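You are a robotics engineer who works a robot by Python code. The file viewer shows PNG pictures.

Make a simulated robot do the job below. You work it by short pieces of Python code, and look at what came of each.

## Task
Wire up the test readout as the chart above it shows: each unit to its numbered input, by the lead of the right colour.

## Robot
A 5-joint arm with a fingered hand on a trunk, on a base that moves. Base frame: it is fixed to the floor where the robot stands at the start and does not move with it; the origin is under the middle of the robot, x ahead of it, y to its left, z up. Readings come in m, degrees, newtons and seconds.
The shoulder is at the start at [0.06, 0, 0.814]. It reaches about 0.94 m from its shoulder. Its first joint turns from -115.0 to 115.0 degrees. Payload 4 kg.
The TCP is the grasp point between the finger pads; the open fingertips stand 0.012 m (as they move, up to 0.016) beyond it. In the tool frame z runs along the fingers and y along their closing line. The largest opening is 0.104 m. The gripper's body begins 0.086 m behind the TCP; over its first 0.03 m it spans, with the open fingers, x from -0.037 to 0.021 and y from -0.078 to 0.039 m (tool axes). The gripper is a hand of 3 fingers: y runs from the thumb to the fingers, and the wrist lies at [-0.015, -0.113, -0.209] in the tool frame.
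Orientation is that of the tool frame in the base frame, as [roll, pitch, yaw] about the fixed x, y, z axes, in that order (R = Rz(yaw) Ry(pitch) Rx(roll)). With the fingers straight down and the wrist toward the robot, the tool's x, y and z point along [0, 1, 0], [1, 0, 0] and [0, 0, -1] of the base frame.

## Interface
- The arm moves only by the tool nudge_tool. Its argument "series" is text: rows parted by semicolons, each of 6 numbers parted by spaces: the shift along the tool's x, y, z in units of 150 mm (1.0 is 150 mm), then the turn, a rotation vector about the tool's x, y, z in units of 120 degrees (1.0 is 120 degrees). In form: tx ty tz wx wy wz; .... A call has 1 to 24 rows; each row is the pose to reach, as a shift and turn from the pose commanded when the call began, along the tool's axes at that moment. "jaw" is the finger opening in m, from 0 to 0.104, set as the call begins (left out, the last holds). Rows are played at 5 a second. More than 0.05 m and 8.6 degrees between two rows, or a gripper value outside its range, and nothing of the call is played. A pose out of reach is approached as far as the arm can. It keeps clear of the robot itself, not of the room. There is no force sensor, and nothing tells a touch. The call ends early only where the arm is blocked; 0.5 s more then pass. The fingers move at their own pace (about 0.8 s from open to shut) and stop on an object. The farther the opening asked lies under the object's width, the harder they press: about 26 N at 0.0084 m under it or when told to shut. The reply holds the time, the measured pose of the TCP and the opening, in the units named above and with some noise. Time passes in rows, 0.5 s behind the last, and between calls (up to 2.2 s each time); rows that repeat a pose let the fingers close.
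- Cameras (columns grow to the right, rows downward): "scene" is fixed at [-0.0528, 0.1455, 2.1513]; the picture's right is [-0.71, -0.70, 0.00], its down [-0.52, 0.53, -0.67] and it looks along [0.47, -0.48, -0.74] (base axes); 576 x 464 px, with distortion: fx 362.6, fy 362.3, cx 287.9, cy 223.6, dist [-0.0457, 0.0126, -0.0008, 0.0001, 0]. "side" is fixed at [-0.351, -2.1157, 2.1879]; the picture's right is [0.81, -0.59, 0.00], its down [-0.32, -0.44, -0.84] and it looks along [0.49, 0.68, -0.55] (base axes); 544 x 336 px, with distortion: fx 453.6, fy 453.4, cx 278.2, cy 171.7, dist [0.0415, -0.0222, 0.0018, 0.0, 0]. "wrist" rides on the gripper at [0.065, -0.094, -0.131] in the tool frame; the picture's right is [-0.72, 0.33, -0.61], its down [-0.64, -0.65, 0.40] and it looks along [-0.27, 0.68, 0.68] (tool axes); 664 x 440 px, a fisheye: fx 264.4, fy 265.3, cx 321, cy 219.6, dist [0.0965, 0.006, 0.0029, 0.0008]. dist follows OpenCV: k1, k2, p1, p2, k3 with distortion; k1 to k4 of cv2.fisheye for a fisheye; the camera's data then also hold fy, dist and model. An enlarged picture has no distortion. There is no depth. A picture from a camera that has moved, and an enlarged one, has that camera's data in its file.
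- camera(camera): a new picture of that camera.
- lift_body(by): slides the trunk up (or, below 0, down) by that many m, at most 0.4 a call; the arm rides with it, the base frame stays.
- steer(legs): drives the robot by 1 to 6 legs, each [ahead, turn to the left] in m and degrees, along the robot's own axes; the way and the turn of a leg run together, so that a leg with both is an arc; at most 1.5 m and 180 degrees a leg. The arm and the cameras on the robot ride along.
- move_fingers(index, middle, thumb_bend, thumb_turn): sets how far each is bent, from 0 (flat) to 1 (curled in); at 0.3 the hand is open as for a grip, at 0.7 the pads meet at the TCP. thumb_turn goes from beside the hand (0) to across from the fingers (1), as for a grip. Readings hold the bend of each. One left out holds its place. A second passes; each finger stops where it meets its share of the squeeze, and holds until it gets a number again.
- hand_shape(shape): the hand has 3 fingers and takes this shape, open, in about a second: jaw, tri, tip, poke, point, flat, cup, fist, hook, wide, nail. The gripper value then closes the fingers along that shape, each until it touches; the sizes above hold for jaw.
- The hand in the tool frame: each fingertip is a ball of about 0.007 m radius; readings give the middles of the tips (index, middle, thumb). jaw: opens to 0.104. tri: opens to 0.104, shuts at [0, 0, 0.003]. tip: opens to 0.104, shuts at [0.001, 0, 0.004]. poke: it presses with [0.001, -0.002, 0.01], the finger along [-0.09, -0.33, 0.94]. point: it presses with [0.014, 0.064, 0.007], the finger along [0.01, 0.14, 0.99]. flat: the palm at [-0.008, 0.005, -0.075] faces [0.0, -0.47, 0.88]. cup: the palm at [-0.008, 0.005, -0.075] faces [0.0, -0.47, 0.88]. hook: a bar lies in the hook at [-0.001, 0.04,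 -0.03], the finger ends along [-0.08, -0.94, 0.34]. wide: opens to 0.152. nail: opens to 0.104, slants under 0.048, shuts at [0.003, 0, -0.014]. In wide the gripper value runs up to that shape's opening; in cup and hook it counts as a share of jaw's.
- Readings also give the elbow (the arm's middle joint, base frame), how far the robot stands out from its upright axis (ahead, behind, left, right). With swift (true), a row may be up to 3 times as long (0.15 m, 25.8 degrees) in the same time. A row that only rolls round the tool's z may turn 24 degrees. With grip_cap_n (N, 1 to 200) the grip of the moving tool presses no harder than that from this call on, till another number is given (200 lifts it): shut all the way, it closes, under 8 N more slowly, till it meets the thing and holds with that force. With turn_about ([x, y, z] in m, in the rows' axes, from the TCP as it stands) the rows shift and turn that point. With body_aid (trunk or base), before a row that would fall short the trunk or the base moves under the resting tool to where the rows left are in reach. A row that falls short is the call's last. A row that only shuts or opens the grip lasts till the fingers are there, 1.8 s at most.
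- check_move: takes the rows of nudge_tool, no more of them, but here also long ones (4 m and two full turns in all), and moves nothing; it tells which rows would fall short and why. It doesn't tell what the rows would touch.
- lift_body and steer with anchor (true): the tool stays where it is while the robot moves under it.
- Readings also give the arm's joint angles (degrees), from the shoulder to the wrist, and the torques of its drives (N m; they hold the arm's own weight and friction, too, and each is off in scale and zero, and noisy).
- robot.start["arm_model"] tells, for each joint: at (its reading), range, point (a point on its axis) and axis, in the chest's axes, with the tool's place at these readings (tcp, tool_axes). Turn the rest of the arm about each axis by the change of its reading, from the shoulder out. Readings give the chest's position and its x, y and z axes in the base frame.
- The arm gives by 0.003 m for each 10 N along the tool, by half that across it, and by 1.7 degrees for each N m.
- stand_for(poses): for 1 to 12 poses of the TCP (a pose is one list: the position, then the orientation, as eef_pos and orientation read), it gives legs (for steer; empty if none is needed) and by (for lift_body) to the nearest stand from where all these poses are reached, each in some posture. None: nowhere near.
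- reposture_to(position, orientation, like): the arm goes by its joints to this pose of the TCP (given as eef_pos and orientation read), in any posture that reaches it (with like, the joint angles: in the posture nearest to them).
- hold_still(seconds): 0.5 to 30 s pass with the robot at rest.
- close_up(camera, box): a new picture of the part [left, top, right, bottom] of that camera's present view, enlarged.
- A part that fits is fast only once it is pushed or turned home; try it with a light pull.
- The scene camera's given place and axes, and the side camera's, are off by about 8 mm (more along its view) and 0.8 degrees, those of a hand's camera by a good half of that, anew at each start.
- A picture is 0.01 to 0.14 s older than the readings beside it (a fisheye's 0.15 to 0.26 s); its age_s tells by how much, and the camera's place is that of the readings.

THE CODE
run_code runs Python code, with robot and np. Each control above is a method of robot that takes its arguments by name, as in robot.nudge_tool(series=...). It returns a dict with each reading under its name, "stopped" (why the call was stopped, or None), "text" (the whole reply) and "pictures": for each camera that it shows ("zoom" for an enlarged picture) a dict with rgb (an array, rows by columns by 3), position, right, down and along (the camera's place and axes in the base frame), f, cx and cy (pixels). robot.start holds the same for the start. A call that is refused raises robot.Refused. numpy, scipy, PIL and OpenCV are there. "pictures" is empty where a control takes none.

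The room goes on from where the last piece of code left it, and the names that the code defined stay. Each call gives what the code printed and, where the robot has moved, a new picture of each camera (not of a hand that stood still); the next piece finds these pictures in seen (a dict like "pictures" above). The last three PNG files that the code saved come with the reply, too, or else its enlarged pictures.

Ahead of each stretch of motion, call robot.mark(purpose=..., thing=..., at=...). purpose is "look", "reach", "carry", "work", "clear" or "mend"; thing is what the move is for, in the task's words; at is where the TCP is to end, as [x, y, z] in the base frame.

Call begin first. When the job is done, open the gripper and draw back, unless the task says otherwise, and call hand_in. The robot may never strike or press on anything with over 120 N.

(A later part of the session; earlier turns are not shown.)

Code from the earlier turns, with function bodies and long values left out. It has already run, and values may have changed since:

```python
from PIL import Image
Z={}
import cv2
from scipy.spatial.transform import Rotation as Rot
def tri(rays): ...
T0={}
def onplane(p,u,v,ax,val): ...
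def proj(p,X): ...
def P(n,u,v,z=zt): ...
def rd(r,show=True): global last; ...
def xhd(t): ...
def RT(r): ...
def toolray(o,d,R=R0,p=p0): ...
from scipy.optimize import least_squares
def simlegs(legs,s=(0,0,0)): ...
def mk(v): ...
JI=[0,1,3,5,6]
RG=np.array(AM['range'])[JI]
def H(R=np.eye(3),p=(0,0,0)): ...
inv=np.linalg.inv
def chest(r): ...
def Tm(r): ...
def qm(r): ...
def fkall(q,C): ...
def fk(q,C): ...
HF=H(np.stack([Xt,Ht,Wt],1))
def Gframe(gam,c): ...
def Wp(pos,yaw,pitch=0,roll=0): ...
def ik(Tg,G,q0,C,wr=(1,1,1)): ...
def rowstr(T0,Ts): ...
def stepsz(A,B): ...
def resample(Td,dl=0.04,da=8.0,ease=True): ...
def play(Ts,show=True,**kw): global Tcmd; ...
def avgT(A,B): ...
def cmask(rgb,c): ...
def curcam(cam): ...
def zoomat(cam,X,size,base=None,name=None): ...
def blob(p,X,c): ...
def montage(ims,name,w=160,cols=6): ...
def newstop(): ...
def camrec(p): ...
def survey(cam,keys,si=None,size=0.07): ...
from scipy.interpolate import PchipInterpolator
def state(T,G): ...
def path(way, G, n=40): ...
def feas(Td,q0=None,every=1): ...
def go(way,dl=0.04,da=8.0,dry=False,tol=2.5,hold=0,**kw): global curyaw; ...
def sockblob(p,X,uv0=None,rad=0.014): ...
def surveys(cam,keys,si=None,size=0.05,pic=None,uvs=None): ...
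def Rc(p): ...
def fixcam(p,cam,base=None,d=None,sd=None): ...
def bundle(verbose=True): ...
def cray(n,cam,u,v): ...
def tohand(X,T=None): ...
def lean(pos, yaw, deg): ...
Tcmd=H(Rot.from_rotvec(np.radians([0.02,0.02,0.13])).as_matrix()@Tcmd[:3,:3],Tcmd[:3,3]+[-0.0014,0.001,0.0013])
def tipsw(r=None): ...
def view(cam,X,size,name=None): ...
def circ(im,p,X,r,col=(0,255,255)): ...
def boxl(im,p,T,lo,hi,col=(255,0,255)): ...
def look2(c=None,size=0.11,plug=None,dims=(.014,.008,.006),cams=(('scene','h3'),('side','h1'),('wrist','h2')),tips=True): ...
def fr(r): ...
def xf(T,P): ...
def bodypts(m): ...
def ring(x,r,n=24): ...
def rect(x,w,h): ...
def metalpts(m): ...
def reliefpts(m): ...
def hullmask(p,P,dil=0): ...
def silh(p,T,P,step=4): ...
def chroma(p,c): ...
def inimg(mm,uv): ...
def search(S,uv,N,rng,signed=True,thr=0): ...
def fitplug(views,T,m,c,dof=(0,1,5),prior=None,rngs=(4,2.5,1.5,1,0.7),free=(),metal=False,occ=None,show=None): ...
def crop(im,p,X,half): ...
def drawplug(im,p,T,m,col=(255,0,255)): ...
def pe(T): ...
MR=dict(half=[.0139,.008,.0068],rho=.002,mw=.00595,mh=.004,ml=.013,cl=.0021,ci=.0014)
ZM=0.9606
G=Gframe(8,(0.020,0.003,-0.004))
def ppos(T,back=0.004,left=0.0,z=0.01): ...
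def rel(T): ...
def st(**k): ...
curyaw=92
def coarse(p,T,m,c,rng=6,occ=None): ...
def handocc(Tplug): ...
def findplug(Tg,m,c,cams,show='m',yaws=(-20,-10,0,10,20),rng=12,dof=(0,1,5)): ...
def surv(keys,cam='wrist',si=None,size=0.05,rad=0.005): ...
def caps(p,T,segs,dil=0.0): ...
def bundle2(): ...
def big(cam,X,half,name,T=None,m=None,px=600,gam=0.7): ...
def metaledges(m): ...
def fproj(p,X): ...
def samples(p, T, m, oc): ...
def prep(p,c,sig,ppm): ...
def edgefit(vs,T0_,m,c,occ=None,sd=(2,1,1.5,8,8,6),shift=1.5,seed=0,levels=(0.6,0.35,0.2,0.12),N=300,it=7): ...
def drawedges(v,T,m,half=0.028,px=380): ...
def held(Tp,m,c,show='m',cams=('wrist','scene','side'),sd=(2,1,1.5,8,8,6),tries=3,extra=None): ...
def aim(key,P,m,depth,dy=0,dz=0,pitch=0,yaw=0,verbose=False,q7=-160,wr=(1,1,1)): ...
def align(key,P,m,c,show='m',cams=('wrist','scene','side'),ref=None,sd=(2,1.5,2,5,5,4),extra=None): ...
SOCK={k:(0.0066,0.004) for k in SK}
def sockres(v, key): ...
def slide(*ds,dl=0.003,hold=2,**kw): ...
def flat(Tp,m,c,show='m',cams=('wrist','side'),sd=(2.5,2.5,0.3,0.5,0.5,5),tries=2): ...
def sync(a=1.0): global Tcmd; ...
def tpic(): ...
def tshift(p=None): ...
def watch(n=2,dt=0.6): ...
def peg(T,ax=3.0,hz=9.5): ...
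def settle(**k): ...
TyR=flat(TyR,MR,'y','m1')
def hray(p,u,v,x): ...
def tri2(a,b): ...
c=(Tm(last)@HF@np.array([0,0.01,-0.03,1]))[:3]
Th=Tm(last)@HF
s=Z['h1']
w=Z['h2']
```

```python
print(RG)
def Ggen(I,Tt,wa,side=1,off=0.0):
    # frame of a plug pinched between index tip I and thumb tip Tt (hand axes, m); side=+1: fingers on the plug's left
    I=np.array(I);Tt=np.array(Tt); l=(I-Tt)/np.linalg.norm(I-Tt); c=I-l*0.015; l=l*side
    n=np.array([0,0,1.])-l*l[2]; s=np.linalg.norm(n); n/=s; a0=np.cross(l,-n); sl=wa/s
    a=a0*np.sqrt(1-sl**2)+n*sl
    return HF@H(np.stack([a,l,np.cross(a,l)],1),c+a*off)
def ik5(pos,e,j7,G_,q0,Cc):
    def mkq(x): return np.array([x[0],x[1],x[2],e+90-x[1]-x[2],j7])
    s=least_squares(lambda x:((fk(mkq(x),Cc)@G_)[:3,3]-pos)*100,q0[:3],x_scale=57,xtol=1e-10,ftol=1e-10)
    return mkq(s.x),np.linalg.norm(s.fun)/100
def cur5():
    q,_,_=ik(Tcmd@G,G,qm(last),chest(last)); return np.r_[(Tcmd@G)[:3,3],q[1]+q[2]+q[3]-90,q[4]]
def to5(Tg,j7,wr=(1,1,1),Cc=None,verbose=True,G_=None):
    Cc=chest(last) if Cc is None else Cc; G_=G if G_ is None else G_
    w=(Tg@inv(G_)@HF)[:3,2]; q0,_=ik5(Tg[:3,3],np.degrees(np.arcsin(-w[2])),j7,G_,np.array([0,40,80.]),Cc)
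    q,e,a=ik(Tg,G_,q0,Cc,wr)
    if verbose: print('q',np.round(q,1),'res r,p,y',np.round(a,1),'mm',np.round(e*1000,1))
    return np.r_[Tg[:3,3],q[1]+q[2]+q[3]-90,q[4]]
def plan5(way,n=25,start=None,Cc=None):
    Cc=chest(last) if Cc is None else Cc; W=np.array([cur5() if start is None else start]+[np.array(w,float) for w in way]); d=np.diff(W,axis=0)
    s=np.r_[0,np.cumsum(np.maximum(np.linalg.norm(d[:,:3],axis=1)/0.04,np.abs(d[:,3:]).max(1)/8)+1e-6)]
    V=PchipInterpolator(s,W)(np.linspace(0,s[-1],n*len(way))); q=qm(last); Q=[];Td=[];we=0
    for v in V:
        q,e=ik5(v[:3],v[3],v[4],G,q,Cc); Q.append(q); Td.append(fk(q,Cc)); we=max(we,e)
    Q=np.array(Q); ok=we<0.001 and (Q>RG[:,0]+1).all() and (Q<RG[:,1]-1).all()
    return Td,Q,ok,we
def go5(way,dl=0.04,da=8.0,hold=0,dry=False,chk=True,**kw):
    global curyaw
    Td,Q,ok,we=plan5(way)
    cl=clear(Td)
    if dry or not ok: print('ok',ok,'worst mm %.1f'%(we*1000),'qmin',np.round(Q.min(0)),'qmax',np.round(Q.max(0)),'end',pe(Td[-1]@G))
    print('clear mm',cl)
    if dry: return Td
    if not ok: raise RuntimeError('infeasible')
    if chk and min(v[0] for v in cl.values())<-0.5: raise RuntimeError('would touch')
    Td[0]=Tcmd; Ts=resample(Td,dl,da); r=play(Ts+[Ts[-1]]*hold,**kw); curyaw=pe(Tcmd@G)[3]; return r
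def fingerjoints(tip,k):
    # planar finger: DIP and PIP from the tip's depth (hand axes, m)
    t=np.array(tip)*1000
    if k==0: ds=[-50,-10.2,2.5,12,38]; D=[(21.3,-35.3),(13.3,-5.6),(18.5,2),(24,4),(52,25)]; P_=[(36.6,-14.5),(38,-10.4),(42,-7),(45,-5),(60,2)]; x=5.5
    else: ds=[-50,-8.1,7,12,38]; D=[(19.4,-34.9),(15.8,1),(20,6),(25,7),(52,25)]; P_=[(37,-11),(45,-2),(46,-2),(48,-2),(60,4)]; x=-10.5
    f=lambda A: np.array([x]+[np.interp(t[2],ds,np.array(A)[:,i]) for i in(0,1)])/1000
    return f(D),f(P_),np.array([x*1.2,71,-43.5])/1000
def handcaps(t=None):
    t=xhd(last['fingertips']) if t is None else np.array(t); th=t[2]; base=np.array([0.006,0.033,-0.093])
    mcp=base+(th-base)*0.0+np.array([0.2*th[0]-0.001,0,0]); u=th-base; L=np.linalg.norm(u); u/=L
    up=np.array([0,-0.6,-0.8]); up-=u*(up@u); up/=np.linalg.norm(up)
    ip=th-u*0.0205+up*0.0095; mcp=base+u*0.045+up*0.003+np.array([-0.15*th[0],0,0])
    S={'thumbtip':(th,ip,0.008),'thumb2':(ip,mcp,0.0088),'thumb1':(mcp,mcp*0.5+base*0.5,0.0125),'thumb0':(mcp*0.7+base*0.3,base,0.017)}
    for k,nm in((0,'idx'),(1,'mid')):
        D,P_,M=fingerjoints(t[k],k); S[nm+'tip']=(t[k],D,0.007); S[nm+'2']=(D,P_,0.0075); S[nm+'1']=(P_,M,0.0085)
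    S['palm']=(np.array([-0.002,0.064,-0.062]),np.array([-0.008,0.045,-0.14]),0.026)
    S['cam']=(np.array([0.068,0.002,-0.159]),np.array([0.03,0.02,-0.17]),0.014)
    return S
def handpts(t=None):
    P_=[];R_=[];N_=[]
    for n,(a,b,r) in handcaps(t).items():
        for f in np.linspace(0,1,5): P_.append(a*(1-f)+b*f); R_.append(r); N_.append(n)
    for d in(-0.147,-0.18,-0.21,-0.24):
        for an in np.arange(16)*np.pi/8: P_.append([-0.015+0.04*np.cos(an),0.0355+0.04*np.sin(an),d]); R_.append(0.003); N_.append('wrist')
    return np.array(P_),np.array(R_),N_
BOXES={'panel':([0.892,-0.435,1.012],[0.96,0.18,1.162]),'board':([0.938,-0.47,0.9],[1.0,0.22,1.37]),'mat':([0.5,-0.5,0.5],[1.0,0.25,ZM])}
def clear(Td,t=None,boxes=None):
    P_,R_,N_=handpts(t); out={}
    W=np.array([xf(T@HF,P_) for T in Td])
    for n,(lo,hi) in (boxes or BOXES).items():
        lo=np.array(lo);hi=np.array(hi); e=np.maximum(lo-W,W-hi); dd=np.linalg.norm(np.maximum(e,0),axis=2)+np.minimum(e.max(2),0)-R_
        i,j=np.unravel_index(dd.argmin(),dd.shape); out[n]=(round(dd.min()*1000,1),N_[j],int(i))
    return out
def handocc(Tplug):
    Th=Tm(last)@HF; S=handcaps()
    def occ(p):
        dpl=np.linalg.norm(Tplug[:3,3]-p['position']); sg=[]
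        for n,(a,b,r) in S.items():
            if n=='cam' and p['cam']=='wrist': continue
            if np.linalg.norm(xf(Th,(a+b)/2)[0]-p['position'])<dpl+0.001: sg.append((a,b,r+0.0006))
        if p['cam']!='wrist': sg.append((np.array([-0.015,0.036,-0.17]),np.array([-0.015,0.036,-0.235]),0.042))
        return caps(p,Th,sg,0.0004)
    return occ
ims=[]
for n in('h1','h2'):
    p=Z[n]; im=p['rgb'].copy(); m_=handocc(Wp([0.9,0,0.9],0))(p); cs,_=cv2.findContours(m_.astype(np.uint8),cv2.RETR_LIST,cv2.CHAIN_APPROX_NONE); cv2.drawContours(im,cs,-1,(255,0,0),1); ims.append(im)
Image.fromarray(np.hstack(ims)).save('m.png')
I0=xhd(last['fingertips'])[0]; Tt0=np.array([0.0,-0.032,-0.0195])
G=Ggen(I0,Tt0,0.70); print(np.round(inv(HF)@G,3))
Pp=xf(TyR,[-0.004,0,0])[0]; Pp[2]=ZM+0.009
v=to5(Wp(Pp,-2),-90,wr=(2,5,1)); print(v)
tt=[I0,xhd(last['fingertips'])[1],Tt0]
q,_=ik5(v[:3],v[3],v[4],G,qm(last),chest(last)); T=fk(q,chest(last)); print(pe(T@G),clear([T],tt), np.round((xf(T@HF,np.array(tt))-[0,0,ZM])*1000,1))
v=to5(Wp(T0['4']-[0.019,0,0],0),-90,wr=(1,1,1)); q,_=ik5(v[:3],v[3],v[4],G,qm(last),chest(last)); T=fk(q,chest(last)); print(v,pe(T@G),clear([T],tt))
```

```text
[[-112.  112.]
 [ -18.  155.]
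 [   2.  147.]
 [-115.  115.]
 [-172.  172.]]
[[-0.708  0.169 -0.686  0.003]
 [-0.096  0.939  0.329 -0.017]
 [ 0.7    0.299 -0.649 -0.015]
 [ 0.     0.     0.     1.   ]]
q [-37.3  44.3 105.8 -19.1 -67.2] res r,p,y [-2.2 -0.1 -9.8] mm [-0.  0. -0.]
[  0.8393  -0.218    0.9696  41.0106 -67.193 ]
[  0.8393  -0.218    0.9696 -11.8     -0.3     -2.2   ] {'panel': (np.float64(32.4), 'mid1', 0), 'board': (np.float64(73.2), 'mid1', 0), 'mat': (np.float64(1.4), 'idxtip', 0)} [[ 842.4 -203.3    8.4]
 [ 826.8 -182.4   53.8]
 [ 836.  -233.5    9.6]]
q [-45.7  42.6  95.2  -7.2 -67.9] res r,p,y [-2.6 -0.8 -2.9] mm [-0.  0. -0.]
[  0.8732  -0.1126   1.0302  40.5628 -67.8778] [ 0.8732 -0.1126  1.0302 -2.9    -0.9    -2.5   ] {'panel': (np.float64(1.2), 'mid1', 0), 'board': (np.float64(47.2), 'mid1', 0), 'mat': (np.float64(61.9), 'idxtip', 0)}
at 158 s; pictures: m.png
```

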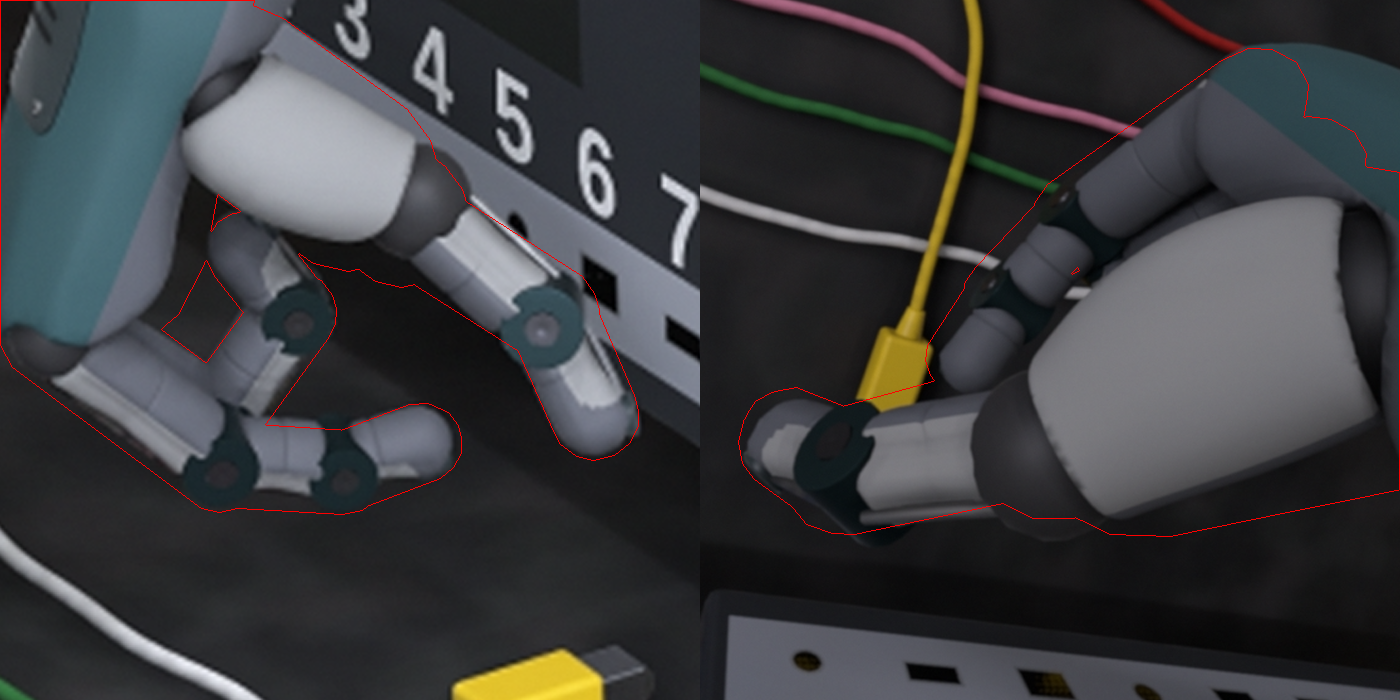

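```python
st(thumb_bend=0.36,thumb_turn=1.0)
vp=to5(Wp(Pp,-2),-90,wr=(2,5,1))
v1=vp+[-0.022,0.000,0.040,12,-20]; v2=vp+[-0.002,0.002,0.016,0,0]
go5([v1,v2],hold=3,grip_cap_n=10); fr(last)
print(rel(TyR))
Ty=flat(TyR,MR,'y'); print(rel(Ty))
```

```text
159.3 [0.77, 1.0, 0.37, 0.99] 0.0303 [[5.2, -3.0, -10.3], [-10.2, 28.6, -49.1], [-0.1, -43.4, -28.8]] None
    [ -0.34 -19.64  -6.49   0.04   0.06]
q [-37.3  44.3 105.8 -19.1 -67.2] res r,p,y [-2.2 -0.1 -9.8] mm [-0.  0. -0.]
clear mm {'panel': (np.float64(28.7), 'thumbtip', 0), 'board': (np.float64(74.7), 'thumbtip', 0), 'mat': (np.float64(17.4), 'idxtip', 49)}
t 162.6 meas-cmd mm [ 0.2  1.1 -1.6] deg [ 0.08  0.05 -0.16] q [-37.4  42.2 106.4 -17.5 -67.1] tau [ -0.5  -18.35  -5.14  -0.78   0.02] chest z 1.2139
162.6 [0.77, 1.0, 0.37, 0.99] 0.0304 [[5.2, -3.0, -10.3], [-10.2, 28.6, -49.1], [-0.1, -43.4, -28.8]] None
[[-3.4, 17.9, 22.9], [-19.9, 38.3, 68.3], [-16.3, -24.8, 26.8]]
plug [ 0.8447 -0.2185  0.9675 -0.9     0.4     0.4   ] score 218/382 [array([-0.8,  1.8])]
[[-4.6, 18.4, 22.9], [-20.8, 39.3, 68.3], [-18.2, -24.0, 26.8]]
at 163 s; pictures: scene, wrist, side, m.png
```

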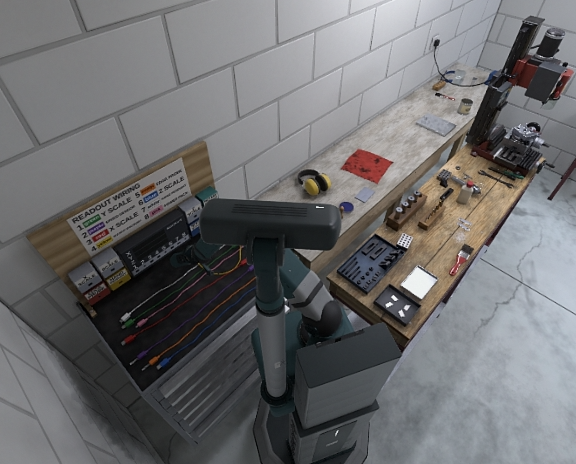

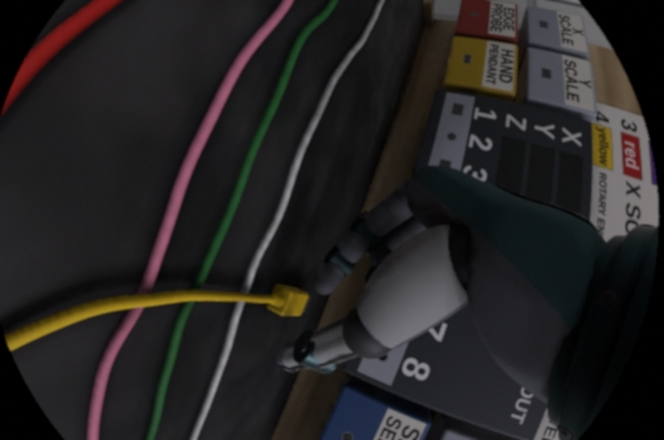

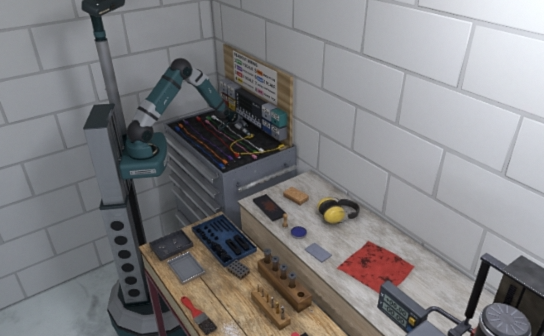

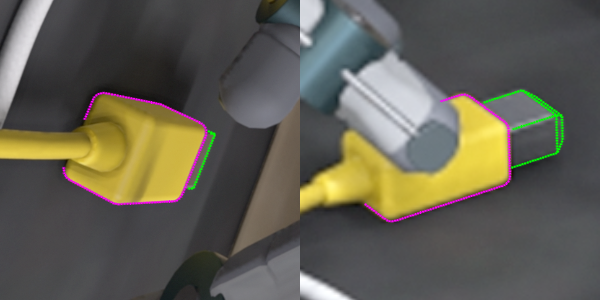

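```python
r_=np.array(rel(Ty))[0]; d=Ty[:3,:3]@np.array([-2-r_[0],16.0-r_[1],0])/1000; dz=(8.5-r_[2])/1000
slide([d[0],d[1]*0.3,dz*0.7],[0,d[1]*0.7,dz*0.3],dl=0.006,hold=1); print(rel(Ty))
st(thumb_bend=0.58); print(rel(Ty))
for i in range(2):
    rd(robot.hold_still(seconds=0.6),False); fr(last); print(rel(Ty), np.array(last['joint torques'])[JI])
Th_=held(Ty,MR,'y',sd=(2,2,1,6,6,8))
```

```text
t 163.6 meas-cmd mm [1.8 0.9 0.7] deg [-0.09  0.01 -0.19] q [-37.2  44.3 105.3 -18.6 -67.3] tau [ -0.07 -18.15  -5.69  -0.85   0.04] chest z 1.2139
[[-0.4, 15.8, 10.8], [-16.6, 36.8, 56.1], [-14.1, -26.6, 14.9]]
164.8 [0.75, 1.0, 0.57, 1.0] 0.0121 [[4.1, 0.9, -6.2], [-10.2, 28.6, -49.1], [-0.2, -25.0, -13.2]] None
    [ -0.96 -16.79  -4.96  -0.63   0.12]
[[2.2, 18.9, 10.8], [-18.1, 36.0, 56.9], [-2.3, -7.8, 10.8]]
165.4 [0.75, 1.0, 0.57, 1.0] 0.0117 [[4.6, 1.3, -5.9], [-10.2, 28.6, -49.1], [-0.2, -25.0, -13.2]] None
[[2.1, 19.3, 10.5], [-18.1, 35.8, 57.0], [-2.3, -8.0, 10.9]] [ -0.96 -16.55  -4.49  -0.33   0.17]
166.0 [0.75, 1.0, 0.57, 1.0] 0.0117 [[4.6, 1.3, -5.9], [-10.2, 28.6, -49.1], [-0.2, -25.0, -13.2]] None
[[2.1, 19.4, 10.5], [-18.1, 35.9, 57.0], [-2.3, -7.9, 10.9]] [ -1.05 -16.47  -4.45  -0.32   0.16]
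scene hidden 0.00
plug [  0.8463  -0.212    0.9668 -15.1     -0.4     -4.4   ] score 137/278 in G [ 0.0048  0.0077 -0.0058 -3.3     0.1    -2.2   ] [array([0.7, 0.3])] others [(136, [-15.1, -0.4, -4.5]), (112, [-8.7, 2.1, -2.8])]
at 166 s; pictures: scene, wrist, side, m.png
```

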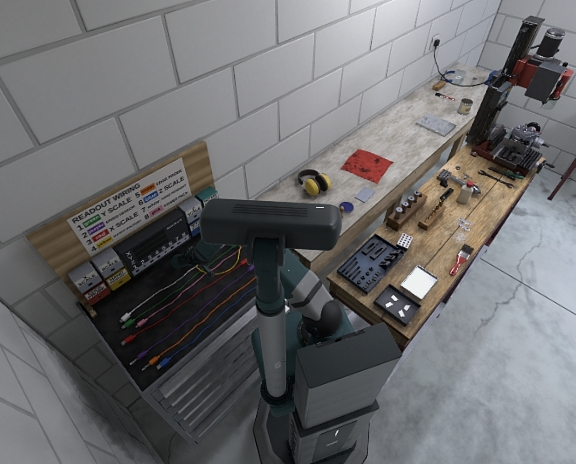

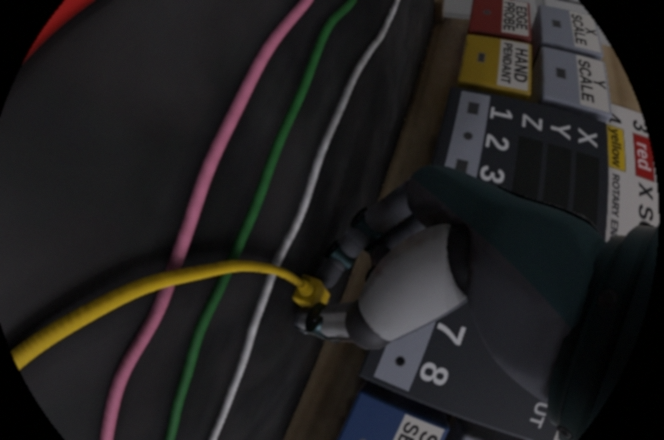

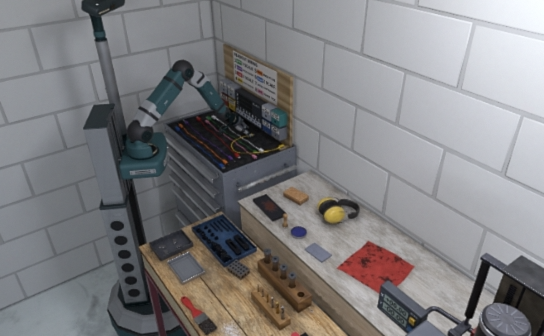

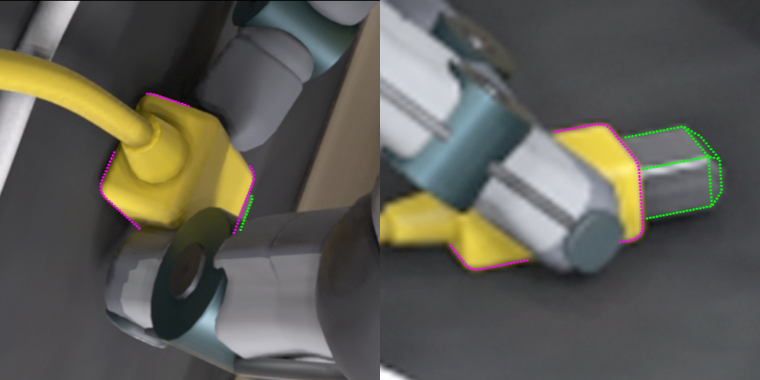

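```python
robot.mark(purpose="carry",thing="yellow lead's plug to input 4",at=[0.85,-0.11,1.03])
Pg=inv(Tm(last)@G)@Th_
slide([0,0,0.008],[-0.005,0.004,0.022],dl=0.012,hold=3); fr(last)
Th_=held(Tm(last)@G@Pg,MR,'y',sd=(2,2,2,8,8,8)); Pg=inv(Tm(last)@G)@Th_; print(np.round(xf(inv(Th_),tipsw())*1000,1))
```

```text
t 167.2 meas-cmd mm [ 1.7  0.1 -1.4] deg [ 0.08  0.05 -0.16] q [-37.6  40.  107.1 -16.  -67. ] tau [ -0.3  -17.59  -5.94  -0.79   0.09] chest z 1.2139
167.2 [0.75, 1.0, 0.58, 1.0] 0.0115 [[5.2, 1.3, -5.4], [-10.2, 28.6, -49.1], [0.8, -24.2, -12.9]] None
scene hidden 0.00
plug [  0.8436  -0.2074   0.9952 -16.1     -1.6     -5.2   ] score 142/253 in G [ 0.0056  0.0084 -0.0044 -4.4    -1.2    -3.1   ] [array([0. , 1.7])] others [(139, [-16.3, -1.6, -5.3]), (139, [-16.3, -1.6, -5.2])]
[[ -3.4  11.7   3.3]
 [-25.4  17.4  52. ]
 [ -1.1 -15.    1.3]]
at 167 s; pictures: scene, wrist, side, m.png
```

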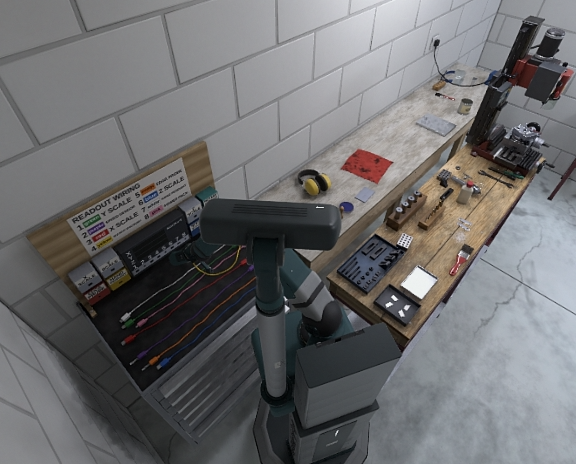

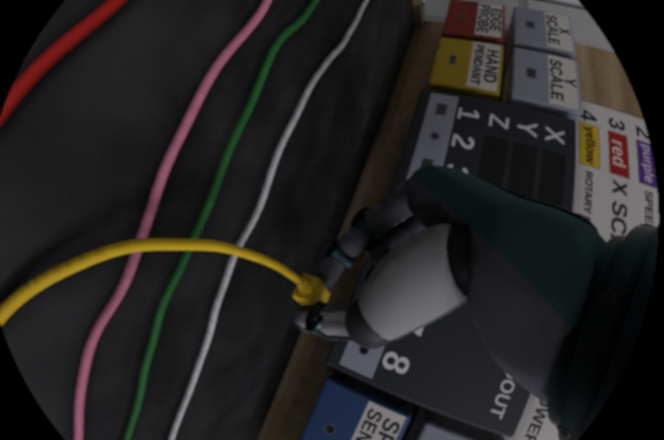

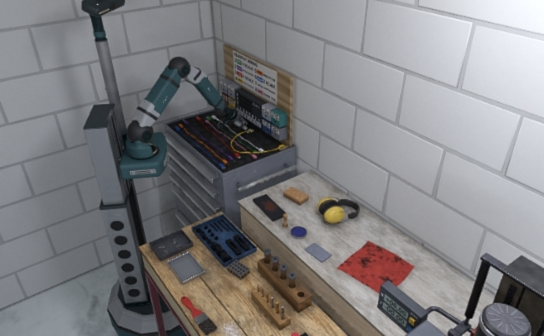

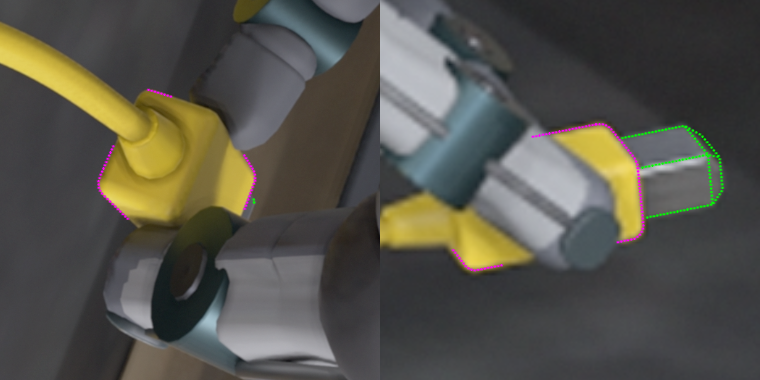

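```python
def sockpose(key,Pg,m,depth,j7,wr=(1,1,1),dy=0,dz=0,pitch=0,yaw=0,verbose=True):
    # hand state (5 numbers) that puts the plug's tip 'depth' into the socket
    Gt=G@Pg@H(p=[m['half'][0]+m['ml'],0,0]); v=to5(Wp(T0[key]+[depth,dy,dz],yaw,pitch),j7,wr,verbose=verbose,G_=Gt)
    Cc=chest(last); q,_=ik5(v[:3],v[3],v[4],Gt,qm(last),Cc); T=fk(q,Cc)
    return np.r_[(T@G)[:3,3],v[3:]],T
for wr in((1,1,1),(1,2,2),(2,1,1)):
    v,T=sockpose('4',Pg,MR,0.013,-70,wr); print(np.round(v,4),pe(T@G@Pg),clear([T]))
```

```text
q [-45.4  41.9  95.6  -6.9 -68.5] res r,p,y [-6.1 -2.  -7.2] mm [-0.  0. -0.]
[  0.8725  -0.1171   1.0338  40.6916 -68.4956] [ 0.8785 -0.1093  1.0291 -7.1    -2.3    -6.    ] {'panel': (np.float64(2.0), 'mid1', 0), 'board': (np.float64(48.0), 'mid1', 0), 'mat': (np.float64(63.3), 'thumbtip', 0)}
q [-45.5  42.1  94.   -2.2 -74.3] res r,p,y [-11.2  -0.7  -3. ] mm [-0.  0. -0.]
[  0.873   -0.119    1.0353  43.9503 -74.2584] [  0.8783  -0.1112   1.0297  -3.      -1.     -11.2   ] {'panel': (np.float64(4.5), 'mid1', 0), 'board': (np.float64(50.5), 'mid1', 0), 'mat': (np.float64(63.1), 'idxtip', 0)}
q [-45.3  41.9  97.  -11.  -64.1] res r,p,y [ -2.   -3.1 -10.3] mm [-0.  0. -0.]
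[  0.8722  -0.1157   1.0326  37.9611 -64.1078] [  0.8788  -0.1078   1.0286 -10.2     -3.3     -1.8   ] {'panel': (np.float64(0.4), 'mid1', 0), 'board': (np.float64(46.4), 'mid1', 0), 'mat': (np.float64(61.7), 'thumbtip', 0)}
at 167 s; pictures: none, as the robot has not moved
```

```python
st(index=0.782); rd(robot.hold_still(seconds=0.5),False); fr(last)
Th_=held(Tm(last)@G@Pg,MR,'y',sd=(2,2,2,8,8,8)); Pg=inv(Tm(last)@G)@Th_; print(np.round(xf(inv(Th_),tipsw())*1000,1))
v,T=sockpose('4',Pg,MR,0.013,-70); print(np.round(v,4),pe(T@G@Pg),clear([T]))
```

```text
168.2 [0.77, 1.0, 0.58, 1.0] 0.0122 [[5.1, -1.5, -10.9], [-10.2, 28.6, -49.1], [-1.9, -25.9, -14.8]] None
    [ -0.41 -17.89  -5.63  -0.79   0.07]
168.7 [0.77, 1.0, 0.58, 1.0] 0.0122 [[5.1, -1.5, -10.9], [-10.2, 28.6, -49.1], [-1.9, -25.9, -14.8]] None
scene hidden 0.00
plug [ 0.8428 -0.2109  0.9957 -3.7     0.4    -6.4   ] score 131/253 in G [ 0.0053  0.0048 -0.0038  8.1     0.4    -4.3   ] [array([-0.5,  1.7])] others [(124, [-3.8, 0.6, -6.4]), (121, [-1.7, 0.9, -5.4])]
[[ -4.2  11.7   5.7]
 [-21.   25.1  51.9]
 [ -3.2 -13.8   3. ]]
q [-45.   41.8  96.   -8.9 -59.9] res r,p,y [-0.6 -0.2 -0.7] mm [-0.  0. -0.]
[  0.8723  -0.1164   1.0336  38.8786 -59.8819] [ 0.8783 -0.1123  1.0301 -0.7    -0.2    -0.6   ] {'panel': (np.float64(-3.0), 'mid1', 0), 'board': (np.float64(43.0), 'mid1', 0), 'mat': (np.float64(64.7), 'thumbtip', 0)}
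at 169 s; pictures: scene, wrist, side, m.png
```

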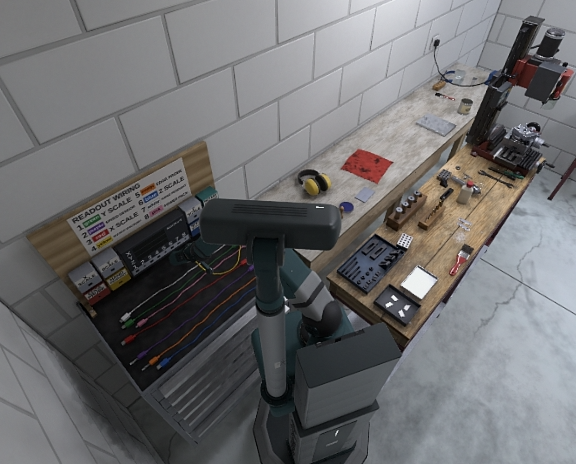

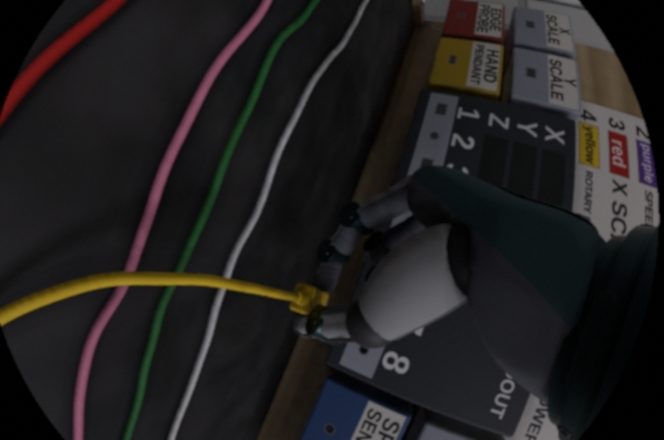

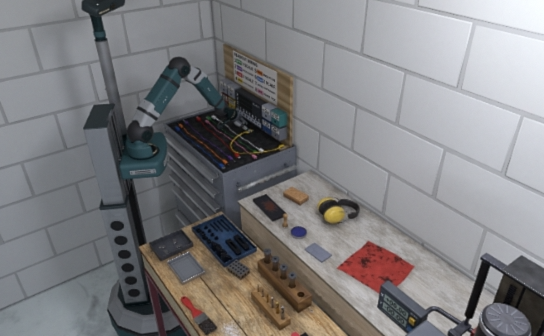

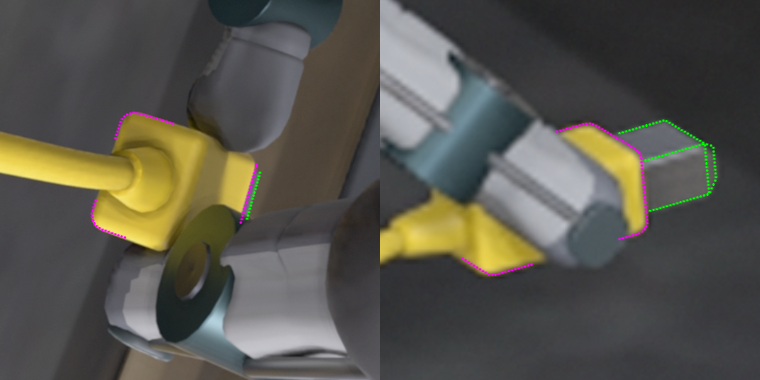

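```python
v,T=sockpose('4',Pg,MR,-0.005,-70)
c5=cur5(); mid=(c5+v)/2+[-0.008,0,0.008,0,0]
go5([mid,v],hold=3); fr(last)
Th_,tip=align('4',Pg,MR,'y'); Pg2=inv(Tm(last)@G)@Th_; print(np.round(xf(inv(Th_),tipsw())*1000,1))
```

```text
q [-45.4  39.6 100.2 -10.9 -59.6] res r,p,y [-0.3 -0.1 -0.4] mm [-0.  0. -0.]
clear mm {'panel': (np.float64(15.1), 'mid1', 49), 'board': (np.float64(61.1), 'mid1', 49), 'mat': (np.float64(33.2), 'thumbtip', 0)}
t 170.2 meas-cmd mm [1.  0.4 0.1] deg [-0.01 -0.01 -0.04] q [-45.3  39.9  99.6 -10.5 -59.6] tau [ -0.67 -19.07  -6.12  -0.91   0.09] chest z 1.2139
170.2 [0.77, 1.0, 0.58, 1.0] 0.0121 [[5.1, -1.5, -10.9], [-10.2, 28.6, -49.1], [-1.9, -25.9, -14.8]] None
socket not found in wrist view
scene hidden 0.02
tip-socket mm [-5.  -3.3  1.1] ypr [-3.5 -1.2 -1.8] score 107/261 in G [ 0.0047  0.0024 -0.0031  5.2    -0.9    -5.8   ] other [-5.  -3.3  1.1]
[[ -3.9  13.7   5.6]
 [-20.6  25.   52.4]
 [ -1.6 -11.6   2.2]]
at 170 s; pictures: scene, wrist, side, m.png
```

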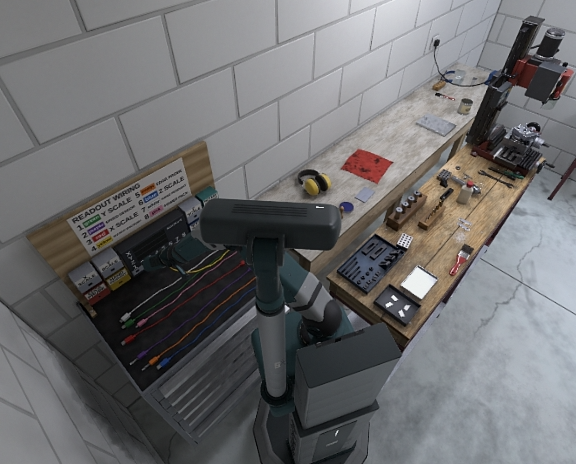

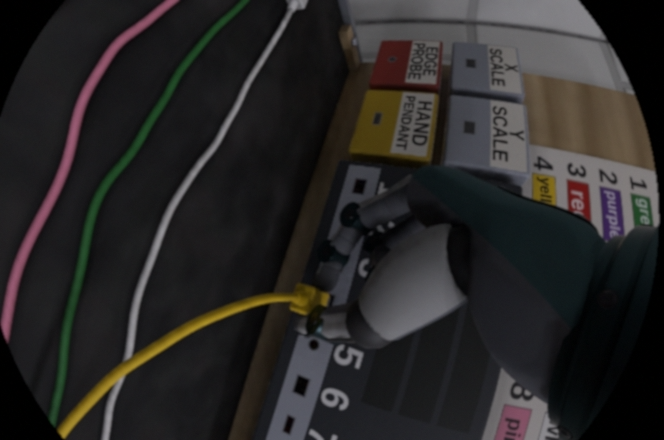

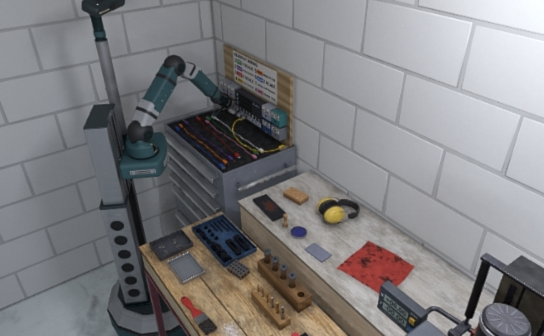

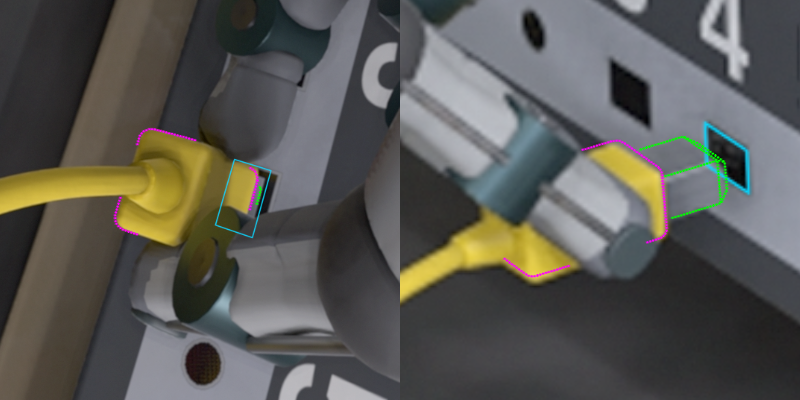

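```python
PLUGGED={}
def movecam(v,D):
    q=dict(v); q['position']=xf(D,v['position'])[0]
    for k in('right','down','along'): q[k]=D[:3,:3]@np.array(v[k])
    return q
def wristfix(X,keys=None,verbose=True,show=None):
    b=fixcam(curcam('wrist'),'wrist',curcam('wrist')); obs=[]; ims=[]
    keys=keys or sorted([k for k in SOCK if k not in PLUGGED and np.linalg.norm(T0[k]-X)<0.2],key=lambda k:np.linalg.norm(T0[k]-X))
    for k in keys:
        v=view('wrist',T0[k],0.045)
        if v is None: continue
        oc=handocc(Wp([2,0,1],0))(v); uv=proj(v,T0[k]+np.array([[0,a,c] for a in(-.007,0,.007) for c in(-.005,0,.005)]))
        if (uv<0).any() or (uv[:,0]>=oc.shape[1]).any() or (uv[:,1]>=oc.shape[0]).any(): continue
        if oc[uv[:,1].astype(int),uv[:,0].astype(int)].any(): continue
        ry=T0[k]-v['position']; ry/=np.linalg.norm(ry)
        if np.linalg.norm(np.cross(X-v['position'],ry))<0.017 or ry[0]<0.25: continue
        d=sockres(v,k)
        if d is None: continue
        obs.append((k,v,proj(v,T0[k])[0]+d)); 
        if len(obs)>=7: break
    def Dm(x): return H(p=X+x[:3]/1000)@H(Rot.from_rotvec(np.radians(x[3:])).as_matrix())@H(p=-X)
    def res(x,pri=True):
        r=[]
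        for k,v,uv in obs:
            q=movecam(v,Dm(x)); r+=list((proj(q,T0[k])[0]-uv)*np.linalg.norm(T0[k]-v['position'])/v['f']*1000/0.3)
        return np.r_[r,x[:3]/1.5,x[3:]/0.35] if pri else np.array(r)*0.3
    if not obs: print('no sockets seen'); return np.eye(4)
    s=least_squares(res,np.zeros(6),loss='soft_l1')
    if verbose: print('wristfix',np.round(s.x,2),{o[0]:np.round(r,1).tolist() for o,r in zip(obs,res(s.x,False).reshape(-1,2))})
    return Dm(s.x)
def align(key,P,m,c,show='m',cams=('wrist','scene','side'),sd=(2,1.5,2,5,5,4),extra=None,shift=0.25,tries=3):
    Tp=Tm(last)@G@P; D=wristfix(Tp[:3,3]); occ0=handocc(Tp); vs=[]
    for cm in cams:
        v=view(cm,xf(Tp,[0.008,0,0])[0],(0.075 if cm=='wrist' else 0.06)+(0.03 if m['ml']>0.02 else 0))
        if v is None: continue
        v['oc0']=occ0(v)
        if cm!='wrist':
            bm=hullmask(v,xf(Tp,bodypts(m))); fr_=((chroma(v,c)>(100 if c=='w' else 22))&(hullmask(v,xf(Tp,bodypts(m)),6)>0)).sum()/max(bm.sum(),1)
            if fr_<0.1: continue
        else: v=movecam(v,D)
        vs.append(v)
    Tp=D@Tp; oc=(lambda p:p['oc0']) if extra is None else (lambda p: p['oc0']|extra(p))
    R=[]
    for s in range(tries):
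        T,sc,tot=edgefit(vs,Tp,m,c,oc,sd,shift=shift,seed=s); R.append((sc,T,tot,[(v['cx'],v['cy']) for v in vs]))
    R.sort(key=lambda z:-z[0]); sc,T,tot,sh=R[0]
    for v,q in zip(vs,sh): v['cx'],v['cy']=q
    tp=lambda T: xf(T,[m['half'][0]+m['ml'],0,0])[0]-T0[key]; tip=tp(T); Pn=inv(D@Tm(last)@G)@T
    print('tip-socket mm',np.round(tip*1000,1),'ypr',pe(T)[3:],'score %.0f/%d'%(sc,tot),'in G',pe(Pn),'others',[(round(z[0]),np.round(tp(z[1])*1000,1).tolist(),pe(z[1])[3:].tolist()) for z in R[1:]])
    ims=[]
    for v in vs:
        v2=dict(v); im=v['rgb'].copy(); w,h=SOCK[key]; t=np.arange(24)*2*np.pi/24
        Pq=np.c_[0*t,w*np.cos(t),h*np.sin(t)] if w==h else np.array([[0,w,h],[0,-w,h],[0,-w,-h],[0,w,-h]])
        cv2.polylines(im,[(fproj(v,T0[key]+Pq)*8).astype(np.int32)],True,(0,200,255),1,cv2.LINE_AA,3); v2['rgb']=im
        ims.append(drawedges(v2,T,m,half=0.03,px=500 if len(vs)<3 else 400))
    if show: Image.fromarray(np.hstack(ims)).save(show+'.png')
    return T,tip,Pn
print([np.round(curcam('wrist')['position'],4) for i in range(2)])
Th_,tip,Pg2=align('4',Pg,MR,'y')
```

```text
[array([ 0.707 , -0.1113,  1.0925]), array([ 0.707 , -0.1113,  1.0925])]
wristfix [-1.26  0.12 -0.82  0.02  0.01  0.09] {'6': [0.1, 0.2], '1': [-0.2, -0.1], '7': [-0.1, -0.1], 'HAND': [0.1, 0.0], 'Y': [-0.0, -0.0]}
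tip-socket mm [-4.4 -1.3 -0.1] ypr [-0.6 -1.6 -2. ] score 127/263 in G [ 0.0064  0.0031 -0.0038  8.     -1.1    -6.    ] others [(127, [-4.4, -1.3, -0.1], [-0.6, -1.6, -2.1]), (127, [-4.4, -1.3, -0.1], [-0.6, -1.6, -2.0])]
at 170 s; pictures: m.png
```

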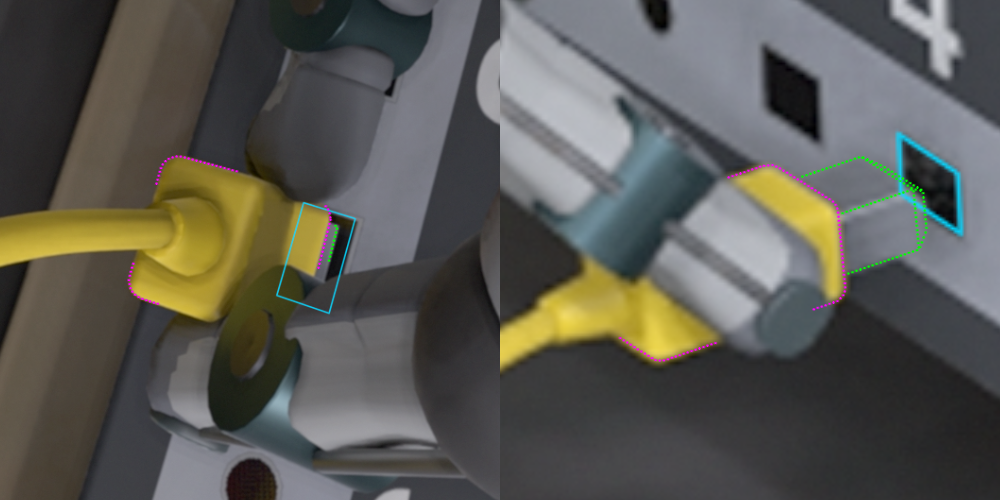

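```python
robot.mark(purpose="work",thing="yellow plug into input 4",at=[0.878,-0.112,1.03])
def force(r,r0):
    # force on the hand at the pinch from the change of the joint torques (N, base axes)
    Cc=chest(r); q=qm(r); J=np.array([((fk(q+np.eye(5)[i]*0.01,Cc)@G)[:3,3]-(fk(q,Cc)@G)[:3,3])/np.radians(0.01) for i in range(5)])
    dt=(np.array(r['joint torques'])-np.array(r0['joint torques']))[JI]; w=np.array([1/.4,1/.8,1/.4,1/.1,1/.06])
    return np.round(-np.linalg.lstsq(J*w[:,None],dt*w,rcond=None)[0],1)
r0=last
slide([0.002,0.0012,0],[0.008,0,0],dl=0.002,hold=2); fr(last); print('F',force(last,r0))
Th_,tip,Pg3=align('4',Pg2,MR,'y')
```

```text
t 171.9 meas-cmd mm [0.1 1.5 0.6] deg [-0.1   0.14 -0.18] q [-45.2  41.1  97.4  -9.4 -59.7] tau [  0.2  -19.71  -7.47  -1.26   0.  ] chest z 1.2139
171.9 [0.77, 1.0, 0.58, 1.0] 0.0122 [[5.9, -1.5, -11.8], [-10.2, 28.6, -49.1], [-1.4, -26.9, -13.5]] None
F [-2.   0.7 -0.7]
wristfix [-2.41 -0.52  0.02  0.16 -0.03  0.13] {'6': [0.2, 0.2], '1': [-0.4, -0.1], '7': [-0.1, -0.1], 'HAND': [0.1, 0.0], 'Y': [0.0, 0.0]}
tip-socket mm [ 3.4 -0.1 -0.5] ypr [-0.5 -0.7 -0.2] score 121/268 in G [ 0.0064  0.0026 -0.0052  8.1    -0.3    -4.2   ] others [(121, [3.4, -0.1, -0.5], [-0.5, -0.7, -0.2]), (121, [3.5, 0.5, -0.7], [0.5, -0.6, 1.5])]
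at 172 s; pictures: scene, wrist, side, m.png
```

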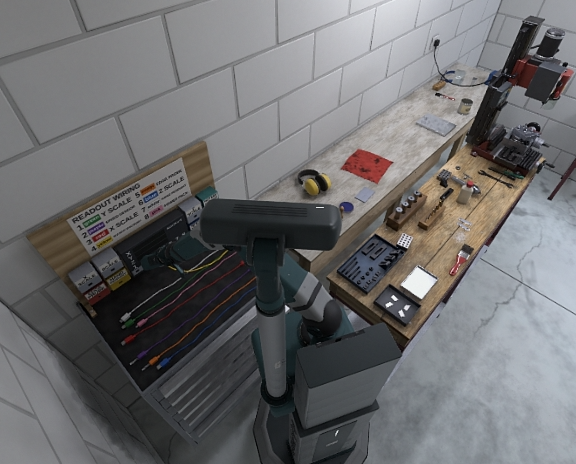

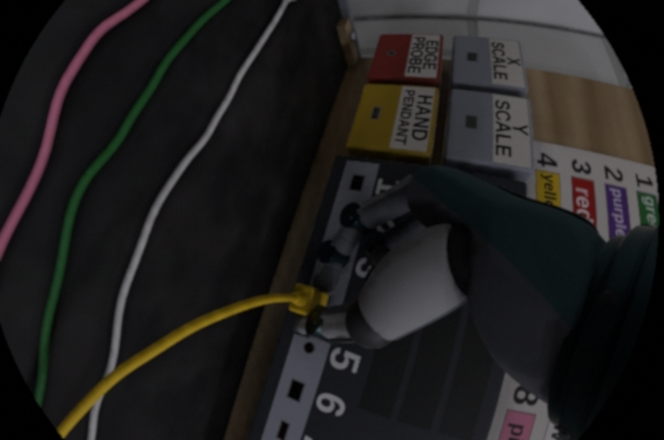

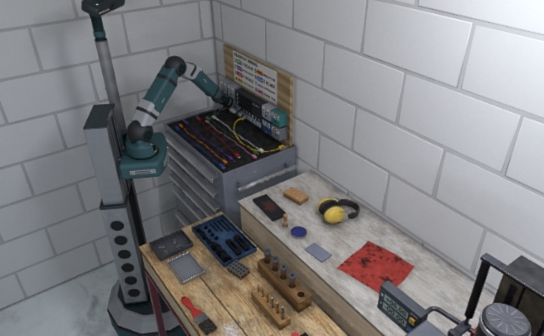

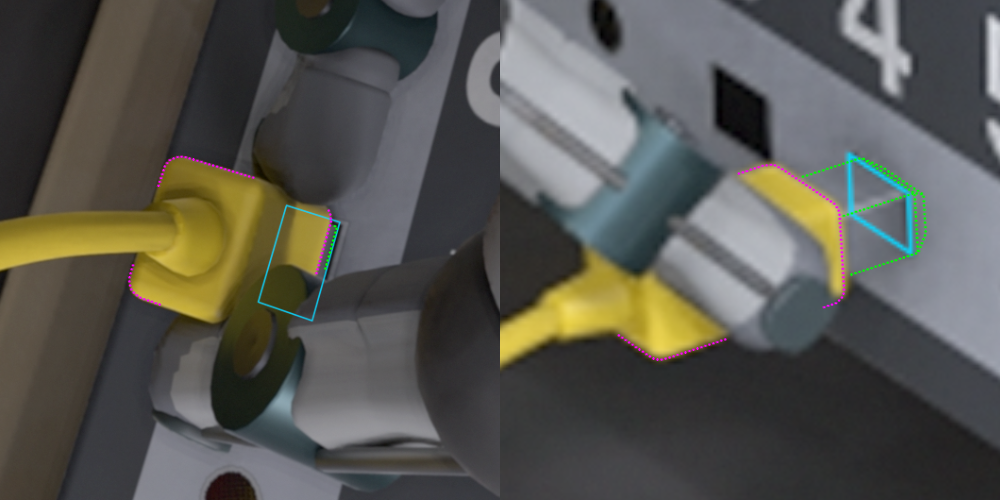

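```python
slide([0.006,0,0.0003],dl=0.002,hold=2); fr(last); print('F',force(last,r0))
Th_,tip,Pg3=align('4',Pg3,MR,'y')
```

```text
t 173.3 meas-cmd mm [-1.   2.1  0.1] deg [-0.08  0.02 -0.21] q [-45.1  41.7  96.1  -8.7 -59.7] tau [  0.8  -19.57  -7.04  -1.14   0.  ] chest z 1.2139
173.3 [0.77, 1.0, 0.57, 1.0] 0.0111 [[5.1, -1.0, -10.5], [-10.2, 28.6, -49.1], [0.3, -26.3, -14.7]] None
F [-1.6  1.7 -0.6]
wristfix [-1.29  0.58  0.06 -0.06 -0.08  0.13] {'6': [0.2, 0.1], '1': [-0.4, -0.2], '7': [-0.1, -0.1], 'HAND': [0.1, 0.1], 'Y': [0.0, -0.0]}
tip-socket mm [ 5.4 -1.4 -0.5] ypr [-2.6 -1.4 -1. ] score 92/277 in G [ 0.0028 -0.0001 -0.0051  6.1    -1.     -4.8   ] others [(92, [5.4, -1.4, -0.5], [-2.6, -1.4, -1.0]), (92, [5.5, -1.4, -0.5], [-2.6, -1.4, -1.0])]
at 173 s; pictures: scene, wrist, side, m.png
```

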